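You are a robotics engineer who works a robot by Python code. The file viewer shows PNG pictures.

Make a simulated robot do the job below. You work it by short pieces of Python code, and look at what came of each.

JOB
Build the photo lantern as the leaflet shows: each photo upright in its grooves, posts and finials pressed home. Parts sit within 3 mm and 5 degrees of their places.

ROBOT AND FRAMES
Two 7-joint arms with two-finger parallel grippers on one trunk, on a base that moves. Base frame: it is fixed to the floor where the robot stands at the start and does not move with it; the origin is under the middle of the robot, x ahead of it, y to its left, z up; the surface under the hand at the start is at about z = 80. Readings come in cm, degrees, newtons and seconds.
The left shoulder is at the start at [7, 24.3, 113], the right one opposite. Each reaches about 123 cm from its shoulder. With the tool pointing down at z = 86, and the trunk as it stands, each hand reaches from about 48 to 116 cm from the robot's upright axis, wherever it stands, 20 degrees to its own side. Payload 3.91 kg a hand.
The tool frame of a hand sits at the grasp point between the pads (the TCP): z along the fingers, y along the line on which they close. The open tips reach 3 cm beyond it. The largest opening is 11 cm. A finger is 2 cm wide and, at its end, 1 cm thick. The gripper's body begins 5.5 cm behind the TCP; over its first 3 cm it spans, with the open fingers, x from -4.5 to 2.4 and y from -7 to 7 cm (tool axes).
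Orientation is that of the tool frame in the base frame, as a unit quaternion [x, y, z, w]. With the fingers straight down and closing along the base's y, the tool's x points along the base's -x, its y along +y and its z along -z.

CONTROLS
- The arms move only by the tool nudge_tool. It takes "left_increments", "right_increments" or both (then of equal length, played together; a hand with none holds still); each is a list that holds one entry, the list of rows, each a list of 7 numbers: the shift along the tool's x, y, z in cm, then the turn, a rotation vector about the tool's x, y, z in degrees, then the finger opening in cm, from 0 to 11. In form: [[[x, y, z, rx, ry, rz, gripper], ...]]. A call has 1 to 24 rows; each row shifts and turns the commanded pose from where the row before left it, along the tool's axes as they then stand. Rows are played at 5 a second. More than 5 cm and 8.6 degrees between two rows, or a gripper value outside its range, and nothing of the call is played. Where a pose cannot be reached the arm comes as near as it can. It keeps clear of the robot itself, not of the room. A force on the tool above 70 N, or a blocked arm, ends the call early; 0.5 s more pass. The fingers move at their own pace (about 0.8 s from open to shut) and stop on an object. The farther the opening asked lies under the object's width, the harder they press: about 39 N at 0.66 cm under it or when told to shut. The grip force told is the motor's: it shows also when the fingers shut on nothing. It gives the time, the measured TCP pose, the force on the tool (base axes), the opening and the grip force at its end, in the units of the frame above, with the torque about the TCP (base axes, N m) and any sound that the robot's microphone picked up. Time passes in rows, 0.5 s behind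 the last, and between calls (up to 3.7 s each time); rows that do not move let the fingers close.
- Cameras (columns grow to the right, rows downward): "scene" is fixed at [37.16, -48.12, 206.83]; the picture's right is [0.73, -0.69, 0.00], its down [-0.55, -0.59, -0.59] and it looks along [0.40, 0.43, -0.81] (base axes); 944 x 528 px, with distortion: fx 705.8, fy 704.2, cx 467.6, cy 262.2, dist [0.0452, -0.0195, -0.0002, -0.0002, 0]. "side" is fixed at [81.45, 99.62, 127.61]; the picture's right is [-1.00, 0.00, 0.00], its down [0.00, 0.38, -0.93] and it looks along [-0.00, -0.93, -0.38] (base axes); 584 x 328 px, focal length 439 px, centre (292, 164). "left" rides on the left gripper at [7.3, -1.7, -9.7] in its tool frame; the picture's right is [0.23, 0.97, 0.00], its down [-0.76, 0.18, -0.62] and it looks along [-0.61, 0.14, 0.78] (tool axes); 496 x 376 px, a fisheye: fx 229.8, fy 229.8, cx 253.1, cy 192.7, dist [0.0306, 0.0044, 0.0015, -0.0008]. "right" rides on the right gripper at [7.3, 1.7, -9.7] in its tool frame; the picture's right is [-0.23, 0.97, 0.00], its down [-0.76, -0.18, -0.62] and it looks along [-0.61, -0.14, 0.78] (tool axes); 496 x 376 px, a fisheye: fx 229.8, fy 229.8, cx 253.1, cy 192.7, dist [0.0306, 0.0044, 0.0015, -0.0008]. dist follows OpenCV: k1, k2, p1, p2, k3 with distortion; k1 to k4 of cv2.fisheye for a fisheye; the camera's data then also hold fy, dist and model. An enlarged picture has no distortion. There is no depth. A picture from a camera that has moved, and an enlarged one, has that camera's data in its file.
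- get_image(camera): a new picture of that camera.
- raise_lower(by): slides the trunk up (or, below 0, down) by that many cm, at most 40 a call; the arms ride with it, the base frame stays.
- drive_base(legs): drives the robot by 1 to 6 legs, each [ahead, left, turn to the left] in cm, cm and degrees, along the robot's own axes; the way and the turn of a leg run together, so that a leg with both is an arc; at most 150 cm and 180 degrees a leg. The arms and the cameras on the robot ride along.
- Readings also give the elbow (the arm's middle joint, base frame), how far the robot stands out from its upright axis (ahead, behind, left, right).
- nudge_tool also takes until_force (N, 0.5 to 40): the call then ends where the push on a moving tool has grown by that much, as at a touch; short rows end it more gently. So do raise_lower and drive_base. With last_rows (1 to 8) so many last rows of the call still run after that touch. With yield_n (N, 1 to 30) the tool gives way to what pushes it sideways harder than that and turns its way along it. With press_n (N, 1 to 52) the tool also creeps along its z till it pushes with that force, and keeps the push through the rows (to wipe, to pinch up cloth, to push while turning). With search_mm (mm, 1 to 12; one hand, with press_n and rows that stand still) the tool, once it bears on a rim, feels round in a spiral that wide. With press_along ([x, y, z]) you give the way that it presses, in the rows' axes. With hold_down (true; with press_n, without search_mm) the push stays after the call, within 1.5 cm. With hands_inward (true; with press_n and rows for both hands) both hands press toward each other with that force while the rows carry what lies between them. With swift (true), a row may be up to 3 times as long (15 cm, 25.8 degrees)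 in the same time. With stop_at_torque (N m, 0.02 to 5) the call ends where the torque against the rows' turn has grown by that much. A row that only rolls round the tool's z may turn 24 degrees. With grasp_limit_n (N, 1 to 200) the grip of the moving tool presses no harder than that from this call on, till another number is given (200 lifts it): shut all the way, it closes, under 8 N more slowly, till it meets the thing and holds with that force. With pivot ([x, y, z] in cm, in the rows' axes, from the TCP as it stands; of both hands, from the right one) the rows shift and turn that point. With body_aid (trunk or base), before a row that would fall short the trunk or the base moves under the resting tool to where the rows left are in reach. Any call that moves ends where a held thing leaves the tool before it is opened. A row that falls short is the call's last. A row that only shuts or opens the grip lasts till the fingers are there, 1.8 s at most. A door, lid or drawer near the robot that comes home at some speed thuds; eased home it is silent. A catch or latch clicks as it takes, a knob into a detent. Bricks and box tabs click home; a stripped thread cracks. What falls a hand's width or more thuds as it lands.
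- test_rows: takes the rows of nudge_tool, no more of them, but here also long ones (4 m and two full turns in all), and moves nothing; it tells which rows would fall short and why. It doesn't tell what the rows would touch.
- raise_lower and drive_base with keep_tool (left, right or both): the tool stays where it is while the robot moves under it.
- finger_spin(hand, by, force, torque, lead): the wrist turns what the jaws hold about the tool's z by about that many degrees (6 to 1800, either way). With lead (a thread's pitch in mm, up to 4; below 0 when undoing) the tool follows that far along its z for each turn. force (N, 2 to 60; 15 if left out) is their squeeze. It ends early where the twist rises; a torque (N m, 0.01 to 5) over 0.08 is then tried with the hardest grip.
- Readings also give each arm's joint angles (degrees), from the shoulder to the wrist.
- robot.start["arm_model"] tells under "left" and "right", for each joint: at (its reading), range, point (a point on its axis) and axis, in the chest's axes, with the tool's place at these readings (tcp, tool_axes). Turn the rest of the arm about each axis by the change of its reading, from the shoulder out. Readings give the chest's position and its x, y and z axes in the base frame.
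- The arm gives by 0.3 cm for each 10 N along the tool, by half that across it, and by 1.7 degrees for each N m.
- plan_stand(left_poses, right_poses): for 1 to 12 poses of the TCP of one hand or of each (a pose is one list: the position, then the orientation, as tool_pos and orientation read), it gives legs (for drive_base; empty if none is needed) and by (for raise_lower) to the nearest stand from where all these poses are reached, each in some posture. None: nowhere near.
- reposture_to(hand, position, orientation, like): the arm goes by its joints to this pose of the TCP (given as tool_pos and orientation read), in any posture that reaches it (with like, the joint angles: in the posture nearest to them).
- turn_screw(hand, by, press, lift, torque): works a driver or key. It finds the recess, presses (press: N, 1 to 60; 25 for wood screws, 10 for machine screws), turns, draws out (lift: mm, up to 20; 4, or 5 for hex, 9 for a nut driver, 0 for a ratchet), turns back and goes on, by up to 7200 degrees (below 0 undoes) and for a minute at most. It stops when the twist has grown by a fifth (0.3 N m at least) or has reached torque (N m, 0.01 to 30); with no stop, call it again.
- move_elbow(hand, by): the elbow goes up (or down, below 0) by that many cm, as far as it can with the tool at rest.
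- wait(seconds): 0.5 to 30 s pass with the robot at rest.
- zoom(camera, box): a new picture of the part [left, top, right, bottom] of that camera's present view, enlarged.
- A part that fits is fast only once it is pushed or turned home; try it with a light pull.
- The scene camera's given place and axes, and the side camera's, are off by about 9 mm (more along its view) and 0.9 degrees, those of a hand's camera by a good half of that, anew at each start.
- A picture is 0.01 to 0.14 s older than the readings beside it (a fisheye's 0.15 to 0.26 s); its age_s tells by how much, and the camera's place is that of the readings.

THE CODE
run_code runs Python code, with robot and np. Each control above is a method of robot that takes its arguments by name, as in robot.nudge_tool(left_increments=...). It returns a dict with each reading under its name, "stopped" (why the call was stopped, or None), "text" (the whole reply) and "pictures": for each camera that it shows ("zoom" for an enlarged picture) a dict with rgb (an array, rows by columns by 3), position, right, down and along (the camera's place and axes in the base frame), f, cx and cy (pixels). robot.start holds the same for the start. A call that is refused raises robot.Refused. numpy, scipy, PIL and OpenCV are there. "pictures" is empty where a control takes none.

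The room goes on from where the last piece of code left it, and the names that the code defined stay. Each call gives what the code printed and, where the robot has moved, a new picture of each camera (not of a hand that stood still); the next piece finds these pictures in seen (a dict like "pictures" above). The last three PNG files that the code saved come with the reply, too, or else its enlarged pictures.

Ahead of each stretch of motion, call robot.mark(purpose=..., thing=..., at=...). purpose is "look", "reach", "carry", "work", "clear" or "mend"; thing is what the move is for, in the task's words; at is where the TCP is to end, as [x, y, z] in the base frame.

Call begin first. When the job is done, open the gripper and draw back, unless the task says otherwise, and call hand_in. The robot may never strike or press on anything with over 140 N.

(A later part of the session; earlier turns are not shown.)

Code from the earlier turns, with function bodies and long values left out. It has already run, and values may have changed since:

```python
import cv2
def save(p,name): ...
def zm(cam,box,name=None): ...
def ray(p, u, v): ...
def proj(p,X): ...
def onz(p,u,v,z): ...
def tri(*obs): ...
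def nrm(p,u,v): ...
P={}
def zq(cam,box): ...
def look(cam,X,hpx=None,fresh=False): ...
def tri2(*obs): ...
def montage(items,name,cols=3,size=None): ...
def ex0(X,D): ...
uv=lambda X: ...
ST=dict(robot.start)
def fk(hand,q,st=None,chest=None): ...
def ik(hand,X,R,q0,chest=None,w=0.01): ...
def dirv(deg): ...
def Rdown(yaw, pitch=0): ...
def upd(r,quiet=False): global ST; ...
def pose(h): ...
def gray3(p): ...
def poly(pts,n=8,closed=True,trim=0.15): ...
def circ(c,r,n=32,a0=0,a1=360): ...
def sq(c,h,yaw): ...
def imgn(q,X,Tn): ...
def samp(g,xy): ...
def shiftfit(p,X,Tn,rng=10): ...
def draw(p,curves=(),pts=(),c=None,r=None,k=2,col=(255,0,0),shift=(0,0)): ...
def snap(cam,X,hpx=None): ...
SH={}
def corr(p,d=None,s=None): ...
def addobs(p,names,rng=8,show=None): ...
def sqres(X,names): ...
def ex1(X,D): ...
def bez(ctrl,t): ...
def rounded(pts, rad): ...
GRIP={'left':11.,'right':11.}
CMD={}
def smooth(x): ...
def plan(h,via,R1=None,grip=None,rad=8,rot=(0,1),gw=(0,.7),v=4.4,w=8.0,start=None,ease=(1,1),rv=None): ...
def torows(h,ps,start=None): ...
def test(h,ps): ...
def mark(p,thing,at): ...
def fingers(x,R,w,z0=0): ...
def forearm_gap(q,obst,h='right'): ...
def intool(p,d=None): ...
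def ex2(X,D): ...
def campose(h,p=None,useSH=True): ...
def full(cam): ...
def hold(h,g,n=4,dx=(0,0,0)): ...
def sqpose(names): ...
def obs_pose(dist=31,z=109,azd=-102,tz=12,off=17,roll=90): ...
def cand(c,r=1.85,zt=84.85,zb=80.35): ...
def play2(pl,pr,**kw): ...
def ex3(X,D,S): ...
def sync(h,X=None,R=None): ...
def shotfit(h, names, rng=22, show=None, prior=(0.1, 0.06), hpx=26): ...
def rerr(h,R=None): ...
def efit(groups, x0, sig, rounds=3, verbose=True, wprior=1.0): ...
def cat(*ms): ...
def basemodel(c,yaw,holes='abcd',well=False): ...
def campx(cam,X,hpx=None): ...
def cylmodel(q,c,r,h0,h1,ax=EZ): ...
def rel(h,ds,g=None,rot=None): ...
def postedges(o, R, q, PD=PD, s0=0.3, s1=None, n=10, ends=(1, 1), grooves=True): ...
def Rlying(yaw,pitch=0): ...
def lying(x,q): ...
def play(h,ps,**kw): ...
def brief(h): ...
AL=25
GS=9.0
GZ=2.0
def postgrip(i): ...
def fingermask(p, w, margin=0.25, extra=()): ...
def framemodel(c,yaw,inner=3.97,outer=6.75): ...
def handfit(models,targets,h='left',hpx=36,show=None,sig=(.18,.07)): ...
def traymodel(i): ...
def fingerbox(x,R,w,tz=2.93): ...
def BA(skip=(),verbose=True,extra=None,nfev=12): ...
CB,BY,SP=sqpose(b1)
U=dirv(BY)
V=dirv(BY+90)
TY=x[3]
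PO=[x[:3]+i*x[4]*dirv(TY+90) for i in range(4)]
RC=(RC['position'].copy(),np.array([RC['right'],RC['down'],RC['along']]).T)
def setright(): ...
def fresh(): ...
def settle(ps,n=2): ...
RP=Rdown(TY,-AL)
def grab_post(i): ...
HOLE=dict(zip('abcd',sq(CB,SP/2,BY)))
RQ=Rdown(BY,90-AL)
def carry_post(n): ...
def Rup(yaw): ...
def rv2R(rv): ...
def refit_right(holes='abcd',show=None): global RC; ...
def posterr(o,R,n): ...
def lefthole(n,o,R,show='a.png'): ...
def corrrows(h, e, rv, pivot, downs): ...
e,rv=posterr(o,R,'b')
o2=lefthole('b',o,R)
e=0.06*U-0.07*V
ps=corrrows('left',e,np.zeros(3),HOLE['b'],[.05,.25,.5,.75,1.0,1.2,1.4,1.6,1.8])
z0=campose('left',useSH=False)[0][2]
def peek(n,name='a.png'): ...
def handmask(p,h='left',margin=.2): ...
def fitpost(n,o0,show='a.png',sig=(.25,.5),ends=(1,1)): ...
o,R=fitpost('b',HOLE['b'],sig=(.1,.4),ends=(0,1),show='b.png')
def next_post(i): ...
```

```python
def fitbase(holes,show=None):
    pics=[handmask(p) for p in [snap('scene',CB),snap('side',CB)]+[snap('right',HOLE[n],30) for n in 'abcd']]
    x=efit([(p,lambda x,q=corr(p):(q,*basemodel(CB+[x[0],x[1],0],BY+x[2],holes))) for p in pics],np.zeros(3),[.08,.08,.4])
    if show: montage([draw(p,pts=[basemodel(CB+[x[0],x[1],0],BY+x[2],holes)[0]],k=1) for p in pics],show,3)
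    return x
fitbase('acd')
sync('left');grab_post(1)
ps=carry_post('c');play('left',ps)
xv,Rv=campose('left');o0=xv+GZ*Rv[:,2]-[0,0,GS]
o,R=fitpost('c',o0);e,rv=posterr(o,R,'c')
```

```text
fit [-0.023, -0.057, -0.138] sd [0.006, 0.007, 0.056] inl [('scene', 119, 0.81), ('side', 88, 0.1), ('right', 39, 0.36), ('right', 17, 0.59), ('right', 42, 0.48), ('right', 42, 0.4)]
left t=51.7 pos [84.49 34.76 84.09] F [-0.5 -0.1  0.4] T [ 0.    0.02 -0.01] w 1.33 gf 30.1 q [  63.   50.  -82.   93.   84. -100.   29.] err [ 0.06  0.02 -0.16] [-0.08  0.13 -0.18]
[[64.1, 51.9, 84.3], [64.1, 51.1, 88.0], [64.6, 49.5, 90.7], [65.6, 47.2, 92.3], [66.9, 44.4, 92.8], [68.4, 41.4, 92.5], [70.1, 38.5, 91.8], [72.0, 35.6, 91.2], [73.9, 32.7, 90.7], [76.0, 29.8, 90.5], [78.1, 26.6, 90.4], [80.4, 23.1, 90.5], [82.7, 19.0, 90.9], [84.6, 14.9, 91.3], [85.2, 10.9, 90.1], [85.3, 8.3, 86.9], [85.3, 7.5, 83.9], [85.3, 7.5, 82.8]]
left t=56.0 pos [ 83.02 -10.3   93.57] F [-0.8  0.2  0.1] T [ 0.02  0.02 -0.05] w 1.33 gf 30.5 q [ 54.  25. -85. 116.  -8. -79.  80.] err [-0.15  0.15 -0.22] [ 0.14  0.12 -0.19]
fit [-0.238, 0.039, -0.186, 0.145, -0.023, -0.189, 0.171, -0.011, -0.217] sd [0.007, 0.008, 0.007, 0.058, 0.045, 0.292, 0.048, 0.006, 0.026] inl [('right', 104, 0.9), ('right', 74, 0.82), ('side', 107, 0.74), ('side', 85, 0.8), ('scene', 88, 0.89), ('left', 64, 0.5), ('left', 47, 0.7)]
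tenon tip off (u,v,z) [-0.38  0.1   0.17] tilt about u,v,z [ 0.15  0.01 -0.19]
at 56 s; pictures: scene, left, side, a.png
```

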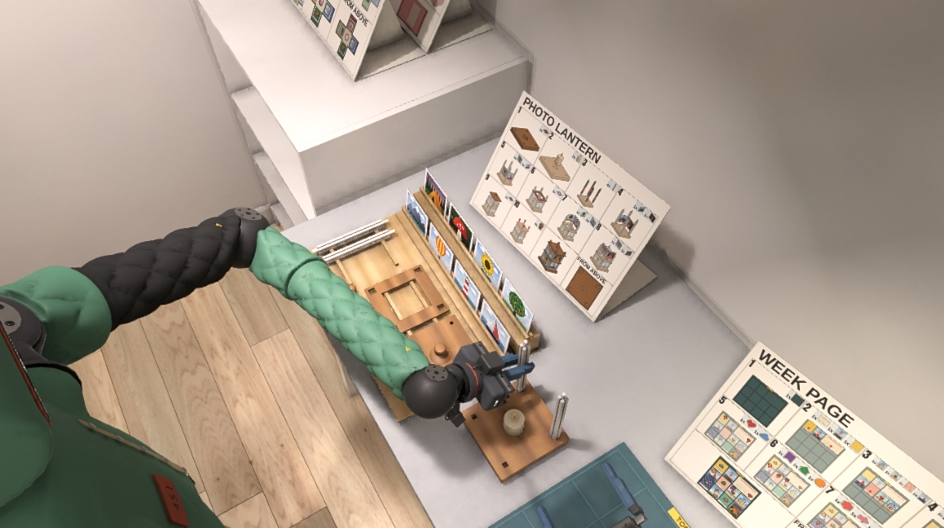

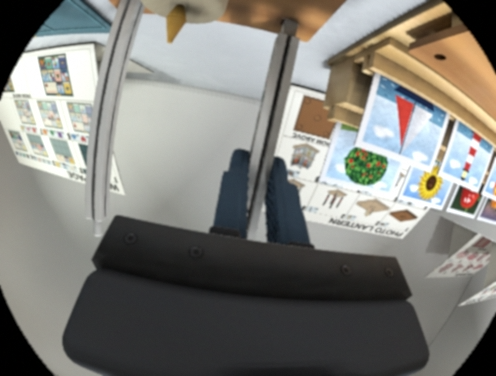

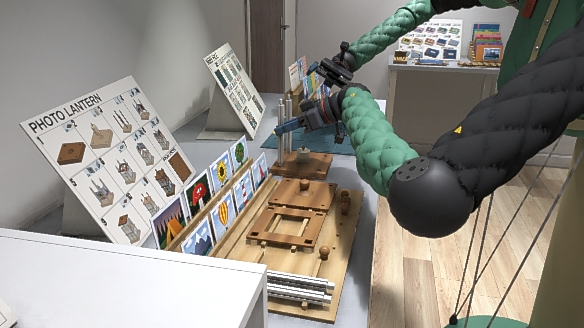

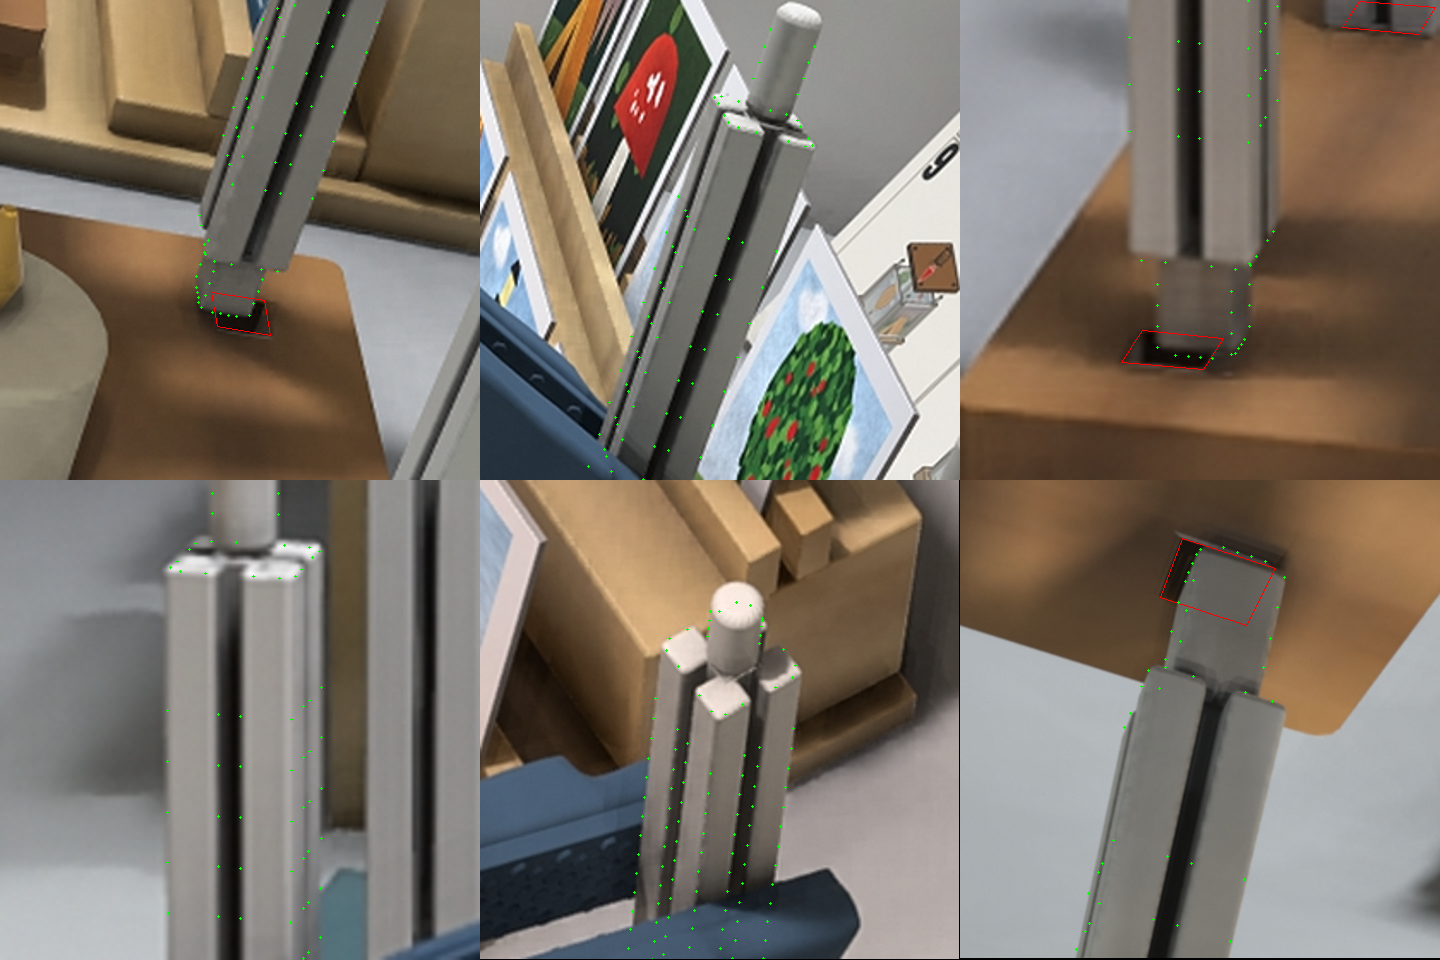

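```python
def press_post(n,e,rv,extra=(0,0)):
    mark('work','post',CMD['left'][0]-[0,0,1.2+e[2]])
    e=e+extra[0]*U+extra[1]*V;h=e[2]
    ps=corrrows('left',e,rv*[1,1,.5],HOLE[n],[max(h-.25,0)*.5,max(h-.15,0),h+.05,h+.3,h+.55,h+.8,h+1.05,h+1.25,h+1.45,h+1.65,h+1.8])
    z0=(campose('left',useSH=False)[0][2]+pose('left')[0][2])/2
    r=play('left',ps+[ps[-1]],until_force=10)
    print('went down',z0-CMD['left'][0][2],'of',h+1.2);peek(n,'b.png');return r
r=press_post('c',e,rv,(0,.03))
```

```text
left t=58.7 pos [ 83.56 -10.58  92.1 ] F [0.4 0.5 1.3] T [-0.02 -0.03 -0.02] w 1.33 gf 30.2 q [ 53.  24. -86. 115.  -9. -78.  81.] err [ 0.04 -0.1   0.28] [ 0.38 -0.   -0.36]
  >> ['heard: snap', "stopped in row 11 (left hand): the force on the tool changed by as much as was asked; the commanded pose now lies on the row's line, as far along as the tool got"]
went down 1.475145353108573 of 1.367492738961556
at 59 s; pictures: scene, left, side, b.png
```

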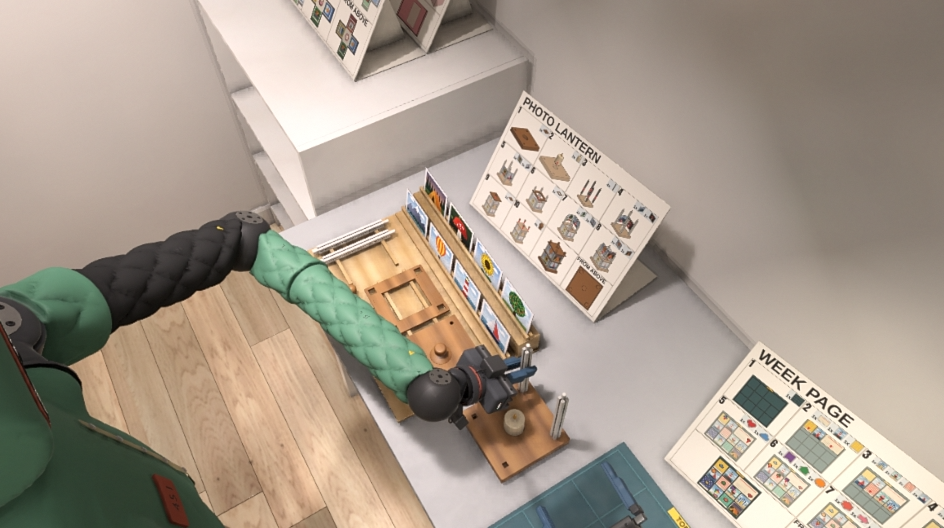

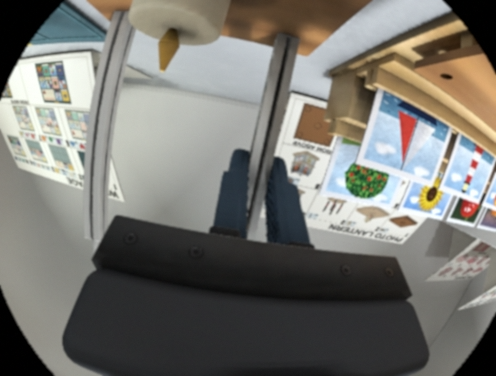

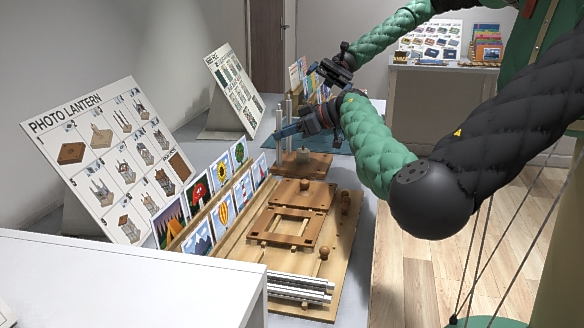

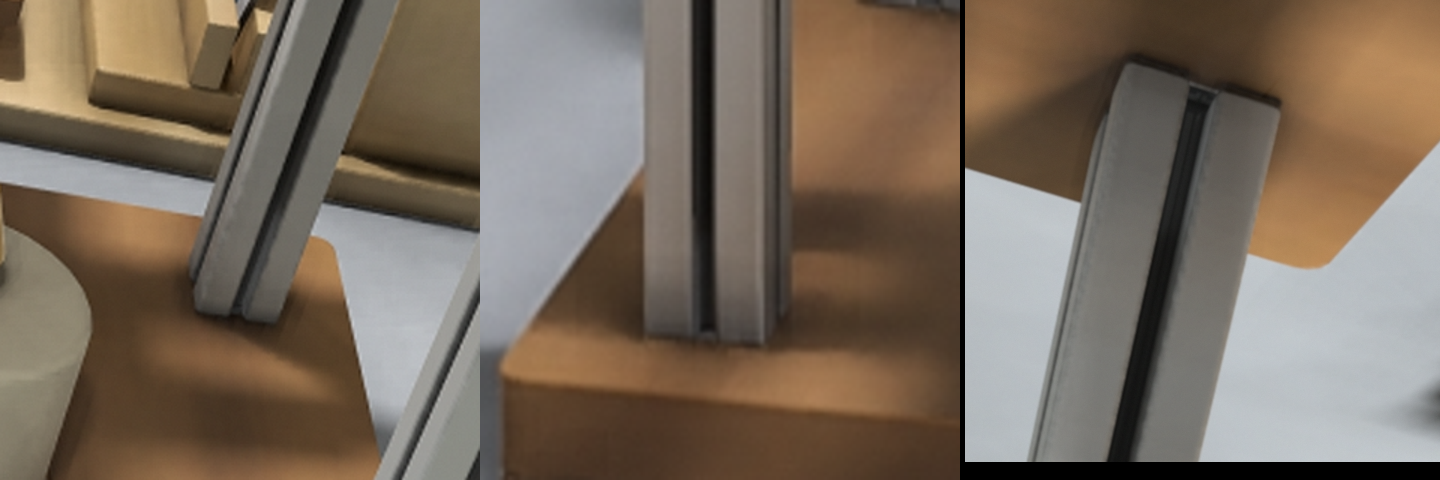

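```python
def carry_post(n):
    x,R=CMD['left'];t=HOLE[n]+[0,0,GS+1.2+.65]-GZ*RQ[:,2]
    ps=plan('left',[x+[0,0,15]-3*V,t+[0,0,9]+4*V,t+[0,0,3],t],RQ,rad=[10,6,2],rot=(.07,.78))
    ten=np.array([X+Rn@RP.T@(PO[0]-1.2*dirv(TY)-postgrip(0)) for X,Rn,_ in ps]);print(np.c_[ten@U,ten@V,ten[:,2]].round(1).tolist())
    mark('carry','post',t-[0,0,1.85]);return settle(ps)
next_post(2)
xb=fitbase('ad',show='b.png')
```

```text
left t=59.4 pos [ 83.42 -10.59  92.17] F [ 0.7  0.7 -1.2] T [ 0.02 -0.01  0.03] w 3.04 gf 0.2 q [ 53.  24. -86. 115.  -9. -78.  81.] err [-0.06  0.11 -0.03] [-0.13 -0.   -0.02]
left t=63.3 pos [84.8  38.1  87.38] F [ 0.6 -0.7  0. ] T [ 0.   -0.03 -0.02] w 2.14 gf 0.0 q [  63.   53.  -78.   93.   84. -103.   26.] err [-0.4  -0.02 -0.13] [-0.7   0.18  0.3 ]
fit [-0.002, 0.08, 0.144, -0.019, 0.001, 0.05] sd [0.023, 0.021, 0.014, 0.058, 0.067, 0.031] inl [('left', 89, 0.73), ('left', 60, 0.47), ('left', 23, 0.43)]
vis err [-0.33 -0.03 -0.02] [-0.71  0.18  0.35]
fit [0.018, -0.116, -0.454] sd [0.006, 0.008, 0.061] inl [('scene', 95, 0.69), ('side', 93, 0.18), ('right', 39, 0.62), ('right', 17, 0.35), ('right', 17, 0.53), ('right', 41, 0.85)]
at 63 s; pictures: scene, left, side, a.png
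```

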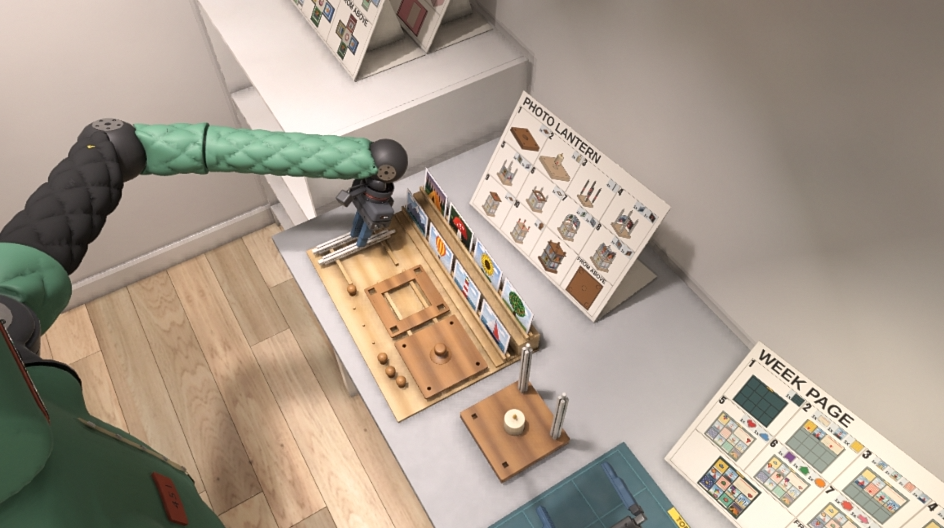

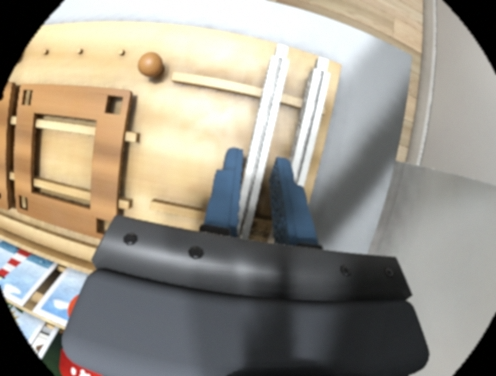

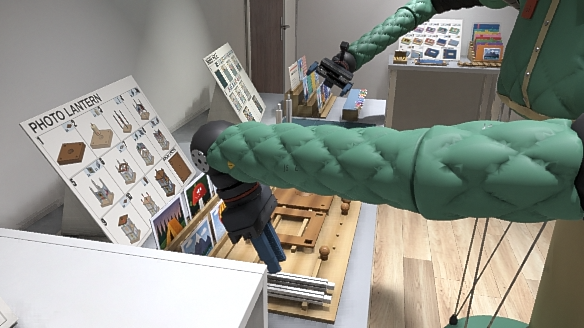

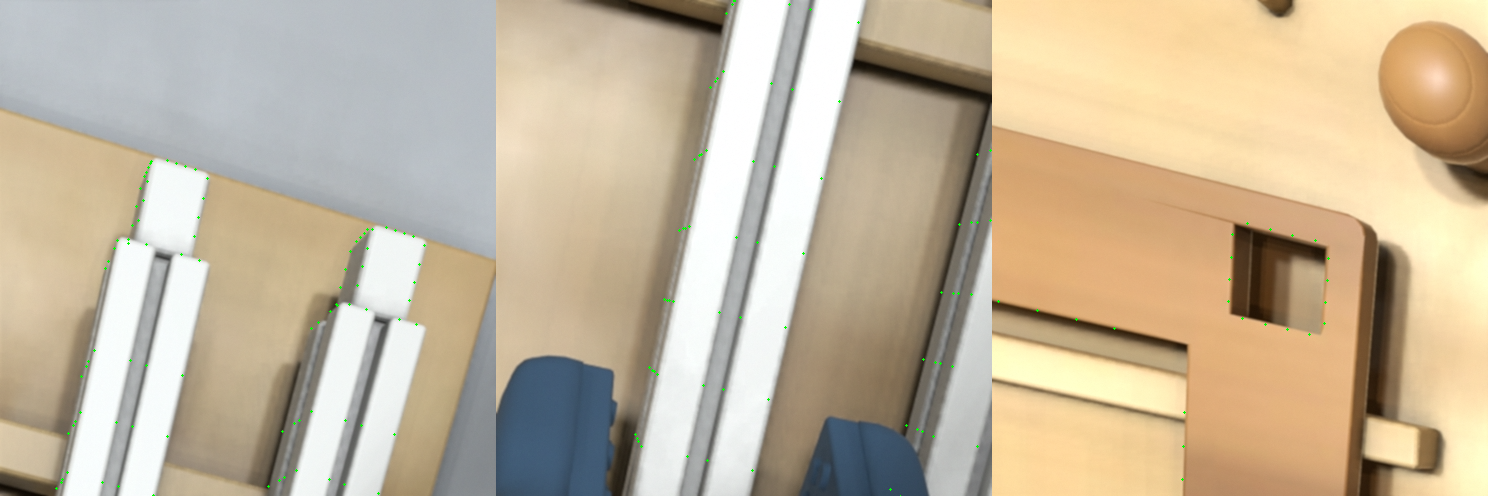

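```python
def setbase(c,yaw):
    global CB,BY,U,V,HOLE,RQ
    CB,BY=np.array(c),yaw;U=dirv(BY);V=dirv(BY+90);HOLE=dict(zip('abcd',sq(CB,SP/2,BY)));RQ=Rdown(BY,90-AL)
def armmask(p,h='left'):
    q=corr(p);x,R,pts=fk(h,np.array(ST[h+'_joint angles']));off=pose(h)[0]-x;m=p.get('mask',np.ones(p['rgb'].shape[:2],bool)).astype(np.uint8)
    for a,b,r0,r1 in((1,3,7.5,7.5),(3,4,7.5,6.5),(4,5,6,5)):
        for s in np.linspace(0,1,14):
            c=pts[a]*(1-s)+pts[b]*s+off;d=(c-q['position'])@q['along']
            if d>10:
                u,v=proj(q,c)[0];r=(r0*(1-s)+r1*s)*q['f']/d
                if abs(u)<1e4 and abs(v)<1e4: cv2.circle(m,(int(u),int(v)),int(r),0,-1)
    p['mask']=m>0;return p
def masked(cam,X,hpx=None):
    p=handmask(snap(cam,X,hpx));return armmask(p) if cam in('scene','side') else p
def fitbase(holes,posts,show=None,s0=.3):
    global RC
    pics=[masked('scene',CB+[0,0,4],52),masked('side',CB+[0,0,8],40),masked('right',CB+[0,0,2],62),masked('right',CB+[0,0,13],62)]
    sr=SH[pics[-1]['shot']]
    def f(x,p):
        q=corr(p,None,sr+x[3:]) if p['cam']=='right' else corr(p);q0=corr(p);c=CB+[x[0],x[1],0];y=BY+x[2];H=dict(zip('abcd',sq(c,SP/2,y)))
        ms=[poly(sq(H[n],.48,y),6) for n in holes]+[poly(sq(c,7.44,y),14,trim=.06)]+[postedges(H[n]+[0,0,.03],Rup(y),q0,n=10,ends=(0,1),s0=s0) for n in posts]
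        return (q,*cat(*ms))
    x=efit([(p,lambda x,p=p:f(x,p)) for p in pics],np.zeros(9),[.1,.1,.5,.04,.04,.04,.03,.03,.03])
    if show:
        SH[pics[-1]['shot']]=sr+x[3:];x2=x.copy();x2[3:]=0
        montage([draw(p,pts=[f(x2,p)[1]],k=1) for p in pics],show,2)
    SH[pics[-1]['shot']]=sr+x[3:];q=corr(pics[-1]);RC=(q['position'].copy(),np.array([q['right'],q['down'],q['along']]).T)
    setbase(CB+[x[0],x[1],0],BY+x[2]);print(CB,BY)
fitbase('ad','bc','b.png')
sync('left');grab_post(2)
ps=carry_post('a');play('left',ps)
xv,Rv=campose('left');o0=xv+GZ*Rv[:,2]-[0,0,GS]
o,R=fitpost('a',o0);e,rv=posterr(o,R,'a')
```

```text
fit [0.034, -0.109, -0.515, 0.015, 0.006, -0.005, -0.008, -0.002, 0.001] sd [0.008, 0.007, 0.041, 0.021, 0.021, 0.022, 0.025, 0.026, 0.026] inl [('scene', 237, 0.84), ('side', 69, 0.74), ('right', 232, 0.94), ('right', 205, 0.85)]
[ 78.55 -15.09  82.21] -12.838774096324457
left t=65.6 pos [85.24 38.21 84.19] F [-0.1  0.4 -0.3] T [0.03 0.02 0.  ] w 1.32 gf 33.4 q [  62.   52.  -80.   91.   82. -101.   25.] err [ 0.05  0.1  -0.15] [ 0.28 -0.05 -0.12]
[[63.7, 55.9, 84.3], [63.7, 55.1, 88.2], [63.9, 53.6, 91.2], [64.1, 50.9, 93.3], [64.6, 47.2, 93.9], [65.2, 43.3, 93.4], [66.0, 39.6, 92.5], [67.0, 36.1, 91.8], [68.1, 32.5, 91.2], [69.2, 28.9, 90.7], [70.5, 25.2, 90.5], [71.8, 21.2, 90.5], [73.0, 17.0, 90.6], [74.0, 12.9, 90.9], [74.7, 8.7, 91.3], [74.6, 4.5, 91.4], [74.5, 0.6, 90.2], [74.5, -1.9, 86.9], [74.5, -2.7, 84.0], [74.5, -2.7, 82.9]]
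left t=70.1 pos [ 70.05 -18.9   93.32] F [-0.7  0.7  8.7] T [ 0.1  -0.05  0.04] w 1.32 gf 33.4 q [ 52.  15. -93. 121. -14. -94.  83.] err [-0.19 -0.17 -0.59] [ 0.57 -0.67 -0.33]
fit [-0.083, 0.274, -0.076, 0.389, -0.401, 0.276, 0.454, 0.126, -0.264] sd [0.005, 0.007, 0.008, 0.077, 0.039, 0.266, 0.053, 0.01, 0.03] inl [('right', 91, 0.6), ('right', 56, 0.54), ('side', 106, 0.77), ('side', 89, 0.71), ('scene', 64, 0.67), ('left', 63, 0.6), ('left', 52, 0.73)]
tenon tip off (u,v,z) [-0.21  0.02 -0.  ] tilt about u,v,z [ 0.47 -0.3   0.28]
at 70 s; pictures: scene, left, side, b.png, a.png
```

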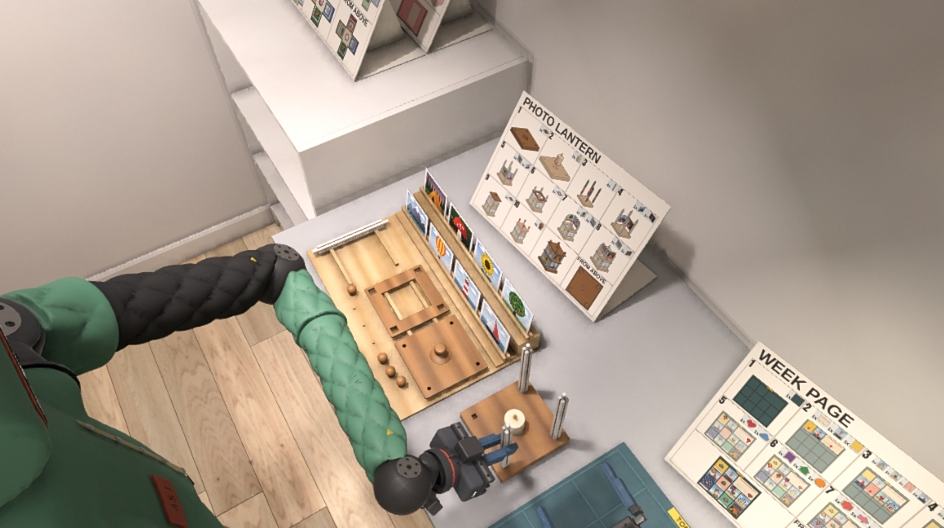

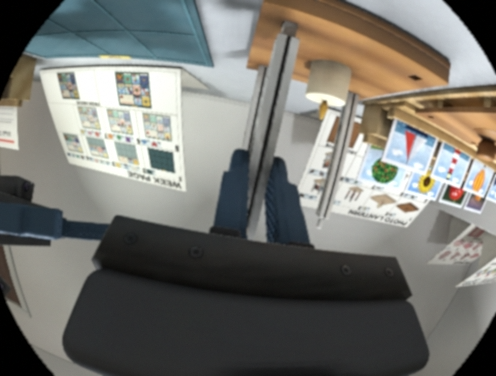

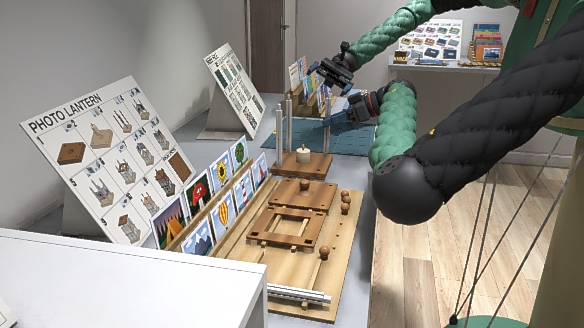

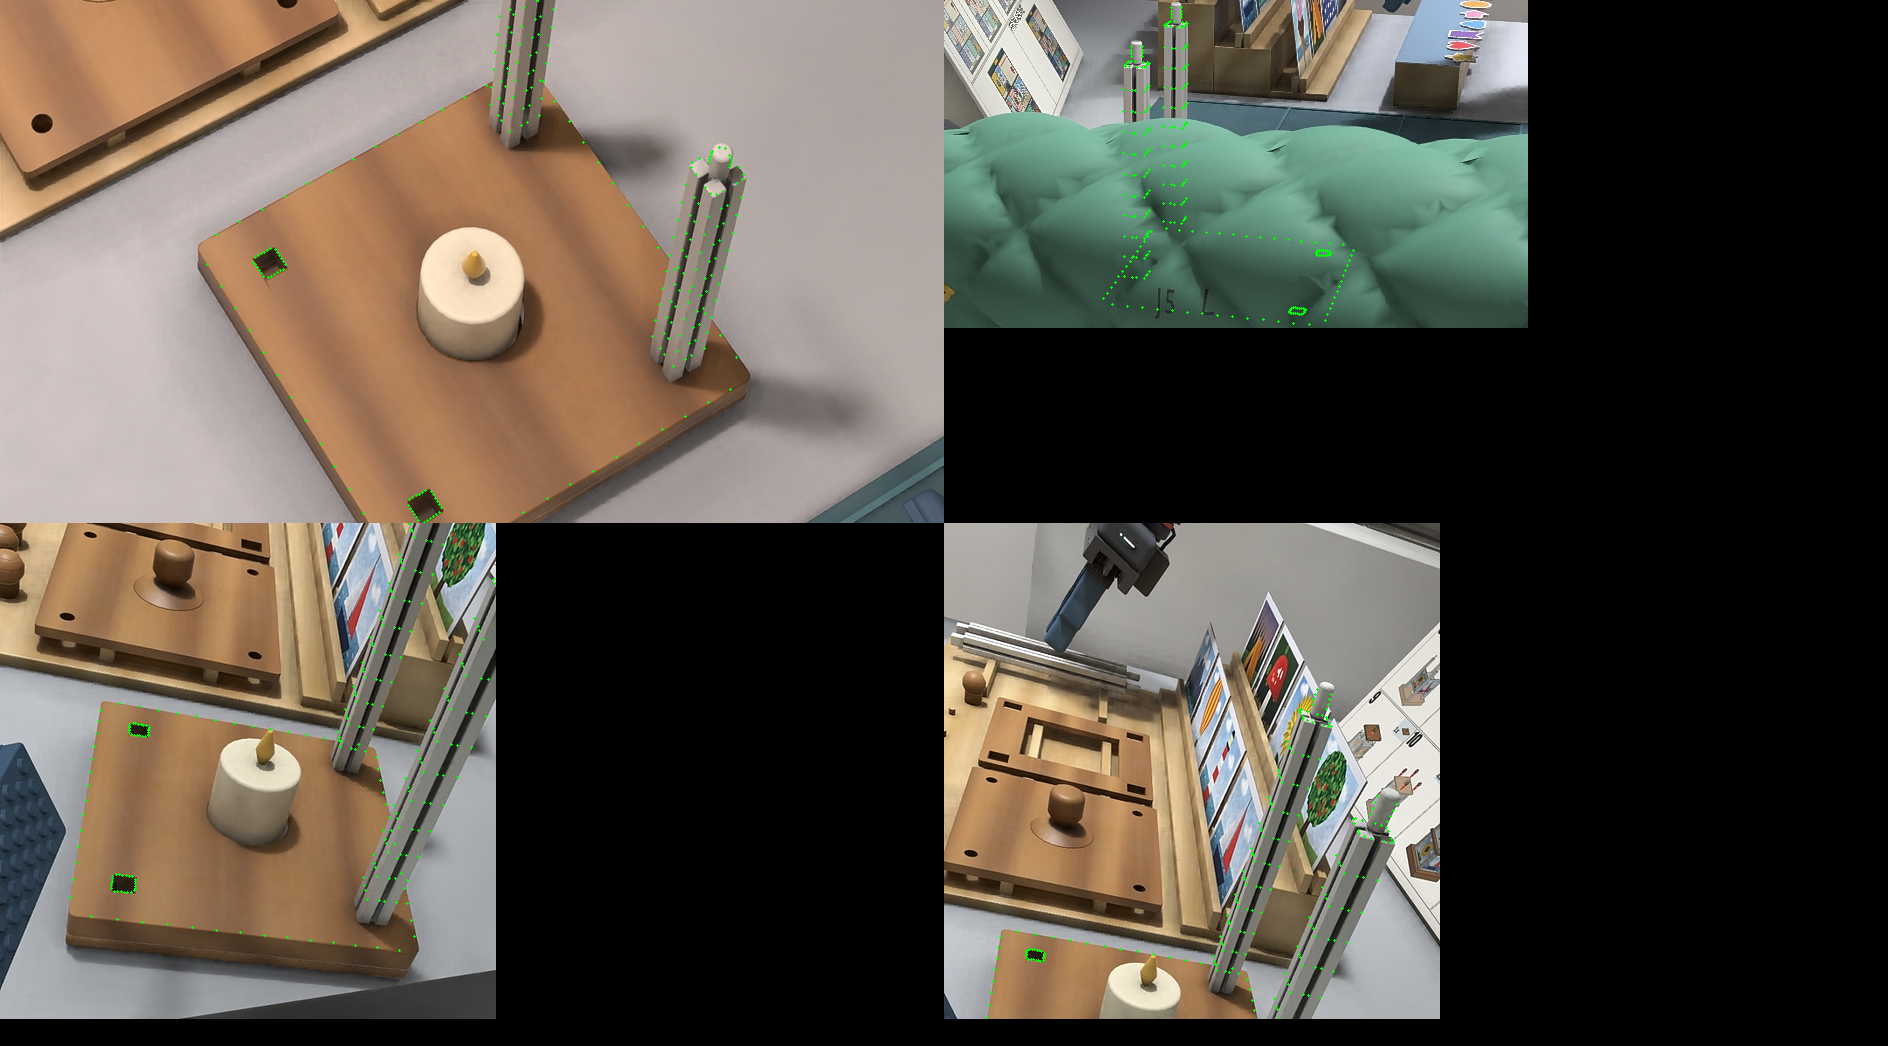

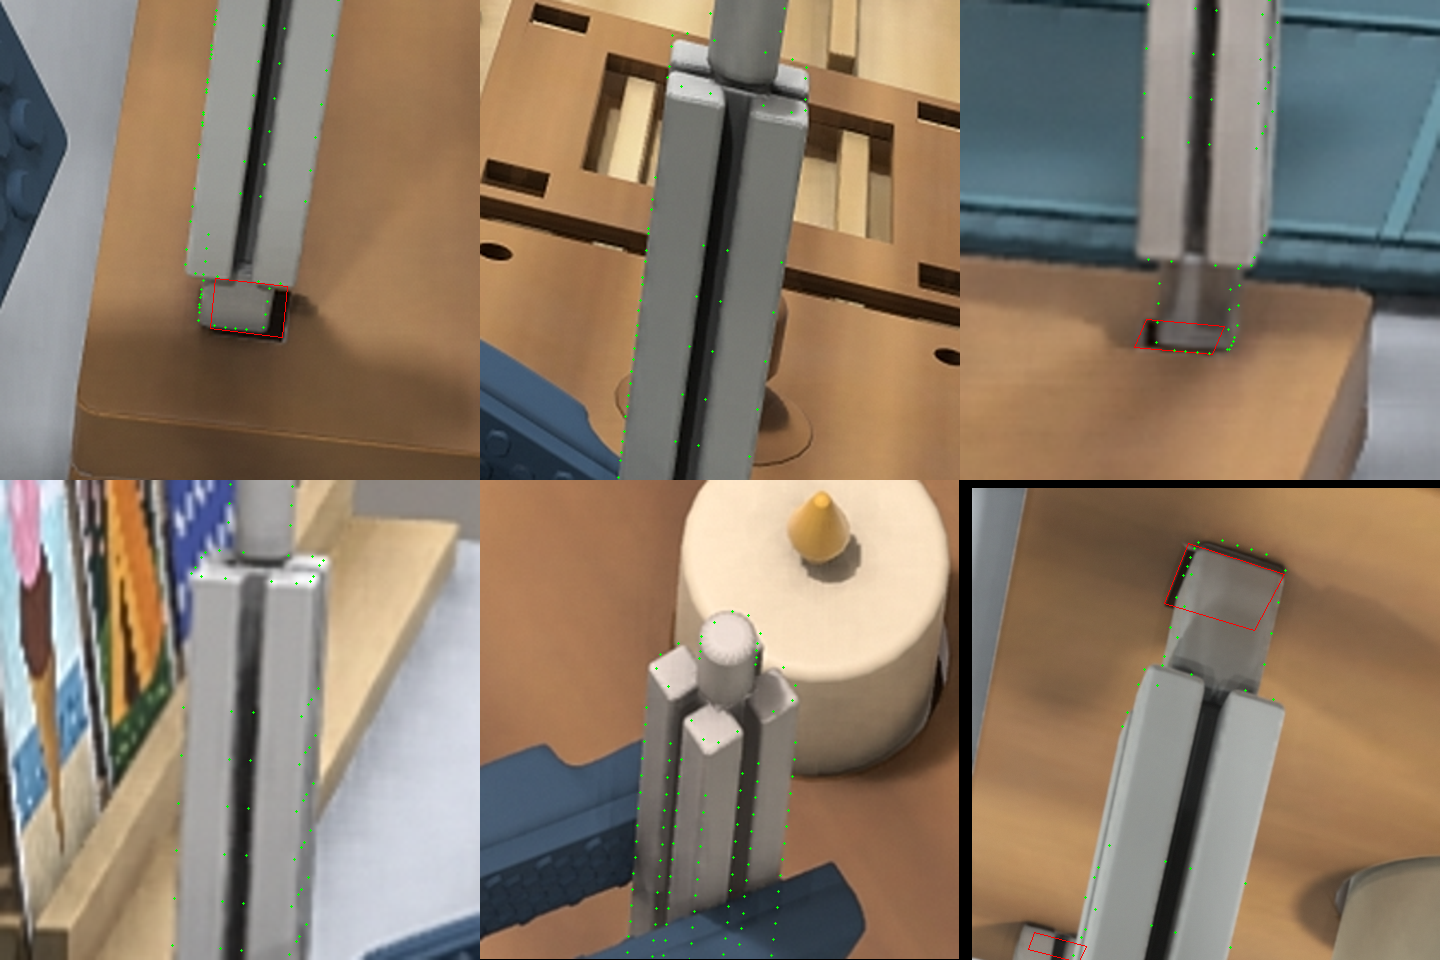

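```python
mark('mend','post',CMD['left'][0]+[0,0,.5])
c=0.2*U
play('left',rel('left',[[0,0,.4],c+[0,0,.55],c+[0,0,.55],c+[0,0,.55]]))
o,R=fitpost('a',HOLE['a']+[0,0,1.5],sig=(.15,.5));e,rv=posterr(o,R,'a')
```

```text
left t=71.0 pos [ 70.32 -18.82  93.73] F [-0.2  0.2 -0.2] T [0.01 0.01 0.  ] w 1.32 gf 33.9 q [ 52.  15. -92. 121. -14. -94.  83.] err [-0.11 -0.05 -0.7 ] [ 0.59 -0.54 -0.34]
fit [0.023, 0.06, 0.13, 0.498, -0.17, -0.168, 0.309, 0.08, -0.285] sd [0.005, 0.005, 0.006, 0.056, 0.034, 0.269, 0.038, 0.007, 0.023] inl [('right', 92, 0.6), ('right', 56, 0.57), ('side', 107, 0.75), ('side', 92, 0.77), ('scene', 71, 0.8), ('left', 67, 0.58), ('left', 40, 0.9)]
tenon tip off (u,v,z) [0.01 0.07 0.43] tilt about u,v,z [ 0.52 -0.05 -0.17]
at 71 s; pictures: scene, left, side, a.png
```

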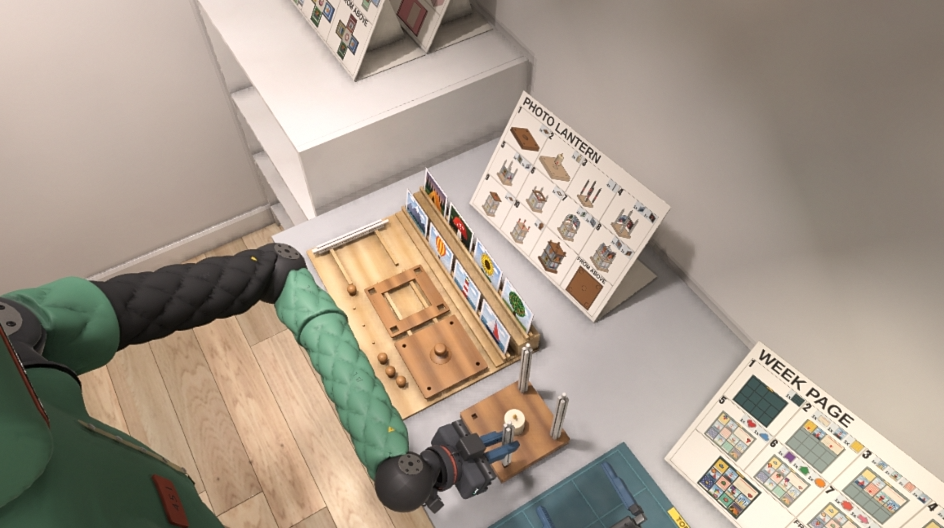

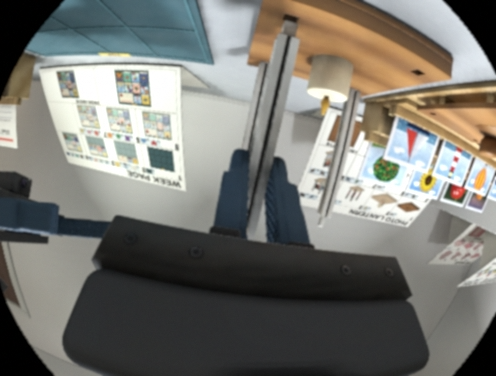

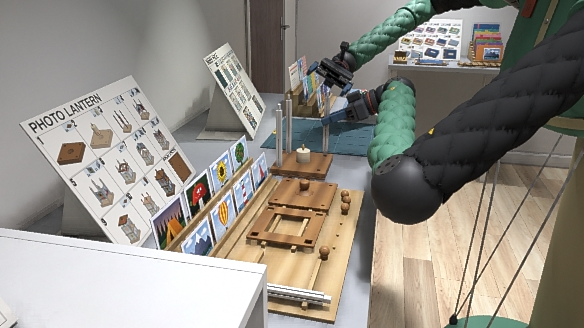

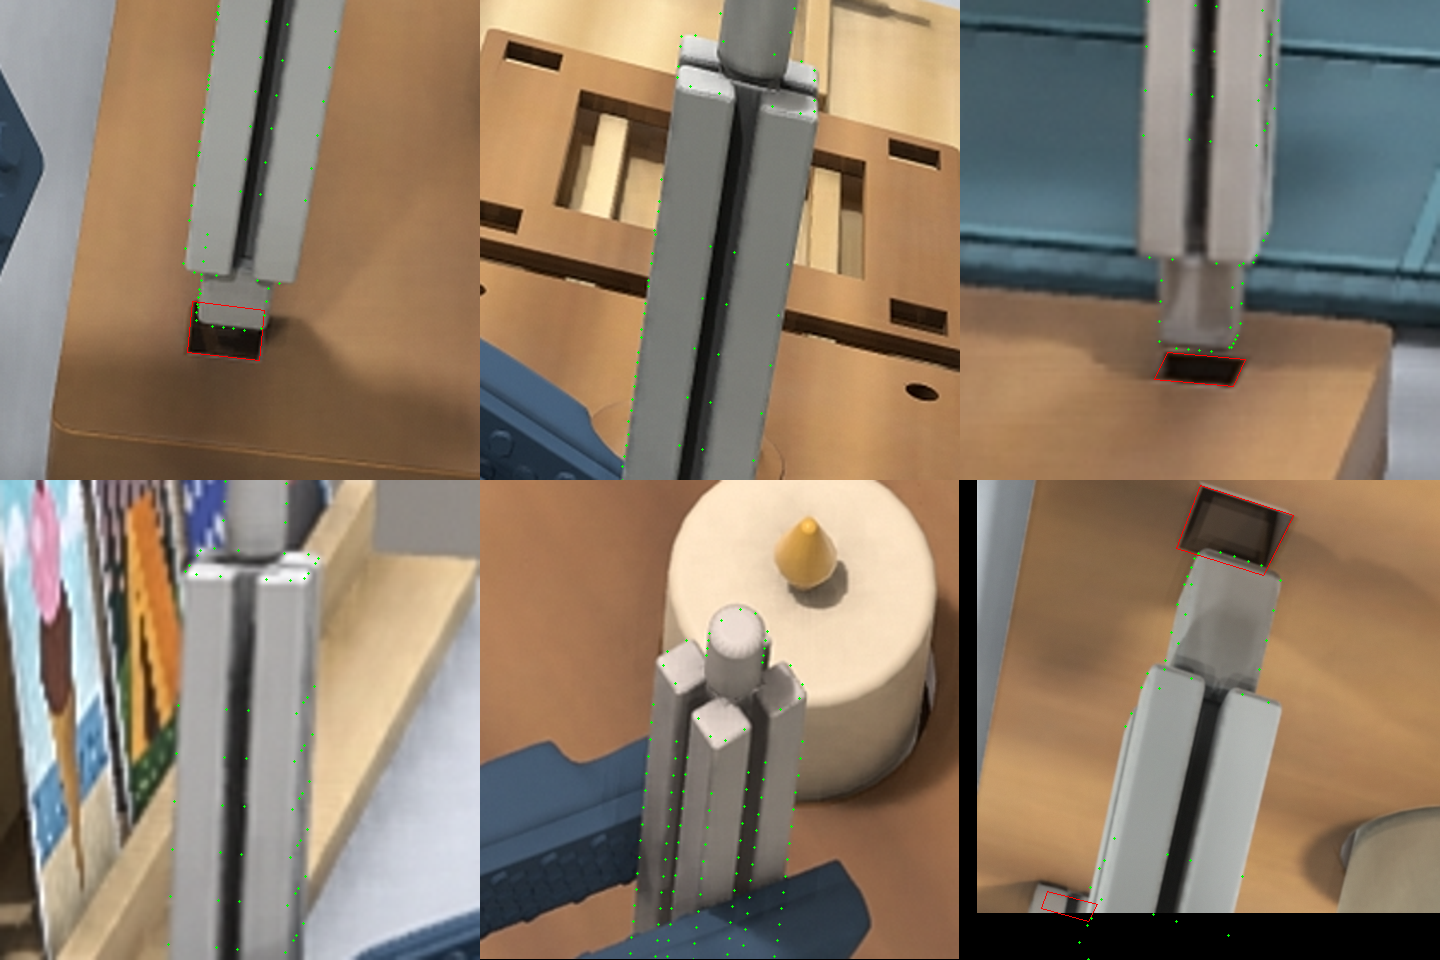

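```python
def meanpos(h): return (campose(h,useSH=False)[0]+pose(h)[0])/2
def play(h,ps,**kw):
    for i in range(0,len(ps),24):
        part=ps[i:i+24];r=upd(robot.nudge_tool(**{h+'_increments':[torows(h,part)]},**kw),True)
        GRIP[h]=part[-1][2];CMD[h]=(part[-1][0],part[-1][1])
        if r['stopped'] or 'press_n' in kw:
            fresh();brief(h);CMD[h]=(meanpos(h),CMD[h][1]);return r
    fresh();brief(h);return r
sync('left')
r=press_post('a',e,rv)
```

```text
left t=73.8 pos [ 70.43 -18.76  92.21] F [0.6 0.3 2.3] T [ 0.03 -0.02  0.01] w 1.32 gf 33.5 q [ 51.  15. -93. 120. -15. -93.  84.] err [-0.31  0.04  0.82] [-0.07  0.15  0.01]
  >> ['heard: snap', "stopped in row 11 (left hand): the force on the tool changed by as much as was asked; the commanded pose now lies on the row's line, as far along as the tool got"]
went down 1.6578175360986478 of 1.629672321658245
at 74 s; pictures: scene, left, side, b.png
```

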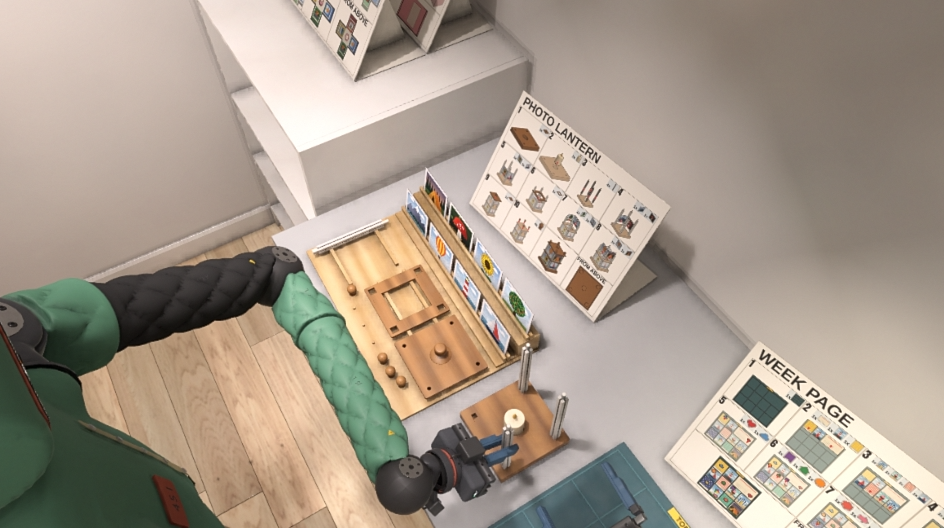

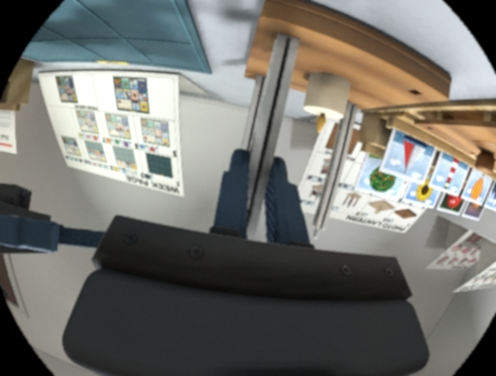

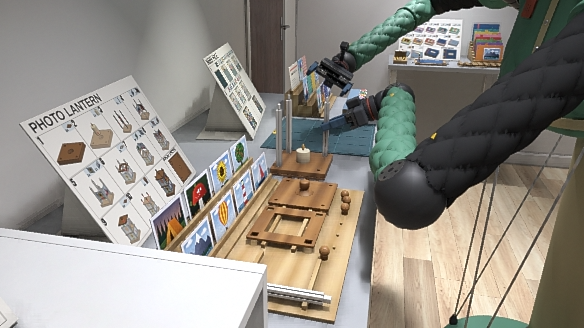

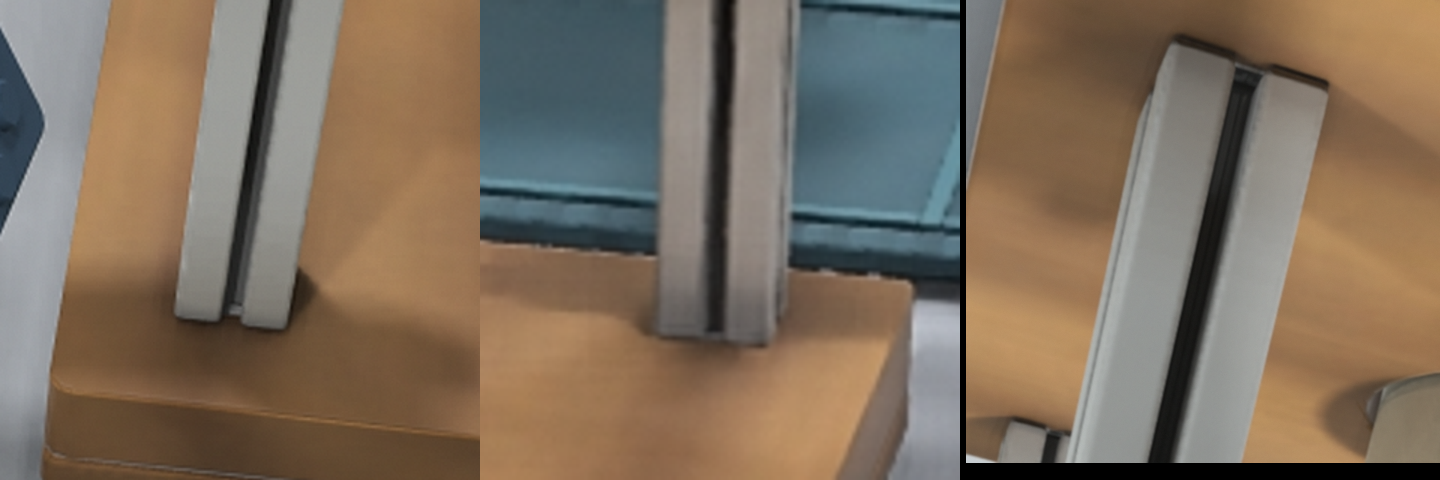

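```python
def carry_post(n,hov=1.0):
    x,R=CMD['left'];t=HOLE[n]+[0,0,GS+1.2+hov]-GZ*RQ[:,2]
    ps=plan('left',[x+[0,0,15]-3*V,t+[0,0,8.5]+4*V,t+[0,0,3],t],RQ,rad=[10,6,2],rot=(.07,.78))
    mark('carry','post',t-[0,0,1.2+hov]);return settle(ps)
next_post(3)
fitbase('d','abc')
CMD['left']=(campose('left')[0],CMD['left'][1]);grab_post(3)
ps=carry_post('d');play('left',ps)
xv,Rv=campose('left');o0=xv+GZ*Rv[:,2]-[0,0,GS]
o,R=fitpost('d',o0);e,rv=posterr(o,R,'d')
```

```text
left t=74.5 pos [ 70.41 -18.75  92.18] F [0.2 0.  0.4] T [0.01 0.   0.  ] w 3.02 gf 0.1 q [ 51.  15. -93. 120. -15. -93.  84.] err [-0.01  0.01 -0.03] [-0.03  0.2   0.01]
left t=78.8 pos [85.71 41.56 87.14] F [-0.3  0.4 -0.4] T [ 0.01 -0.02 -0.03] w 2.09 gf 0.1 q [  64.   54.  -80.   91.   84. -102.   23.] err [-0.3   0.16 -0.28] [-0.48  0.5   0.26]
fit [-0.035, 0.088, 0.102, 0.013, 0.014, 0.006] sd [0.024, 0.024, 0.02, 0.065, 0.069, 0.037] inl [('left', 48, 0.58), ('left', 39, 0.41), ('left', 26, 0.54)]
vis err [-0.24  0.18 -0.13] [-0.47  0.52  0.26]
fit [0.013, 0.042, -0.222, 0.025, 0.024, 0.016, 0.004, -0.014, -0.005] sd [0.008, 0.007, 0.031, 0.017, 0.02, 0.019, 0.026, 0.025, 0.025] inl [('scene', 308, 0.83), ('side', 129, 0.71), ('right', 277, 0.8), ('right', 279, 0.84)]
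[ 78.56 -15.05  82.21] -13.061212517036973
left t=80.8 pos [86.05 41.32 84.  ] F [0.7 0.4 0.3] T [-0.02  0.03  0.01] w 1.33 gf 35.8 q [  62.   53.  -80.   88.   83. -100.   22.] err [-0.01 -0.11 -0.28] [-0.33  0.48  0.13]
left t=85.0 pos [72.92 -8.17 94.36] F [ 0.9 -0.2 -0.6] T [-0.01  0.04 -0.02] w 1.32 gf 35.0 q [ 49.  27. -86. 128. -13. -87.  79.] err [ 0.24 -0.12  0.09] [-0.02  0.17 -0.18]
fit [-0.348, 0.064, 0.053, -0.121, -0.012, 0.135, 0.107, 0.022, -0.072] sd [0.009, 0.007, 0.009, 0.081, 0.048, 0.339, 0.04, 0.004, 0.026] inl [('right', 99, 0.06), ('right', 64, 0.83), ('side', 104, 0.76), ('side', 80, 0.54), ('scene', 75, 0.63), ('left', 75, 0.67), ('left', 30, 0.63)]
tenon tip off (u,v,z) [-0.01 -0.15  1.12] tilt about u,v,z [-0.12 -0.04  0.14]
at 85 s; pictures: scene, left, side, a.png
```

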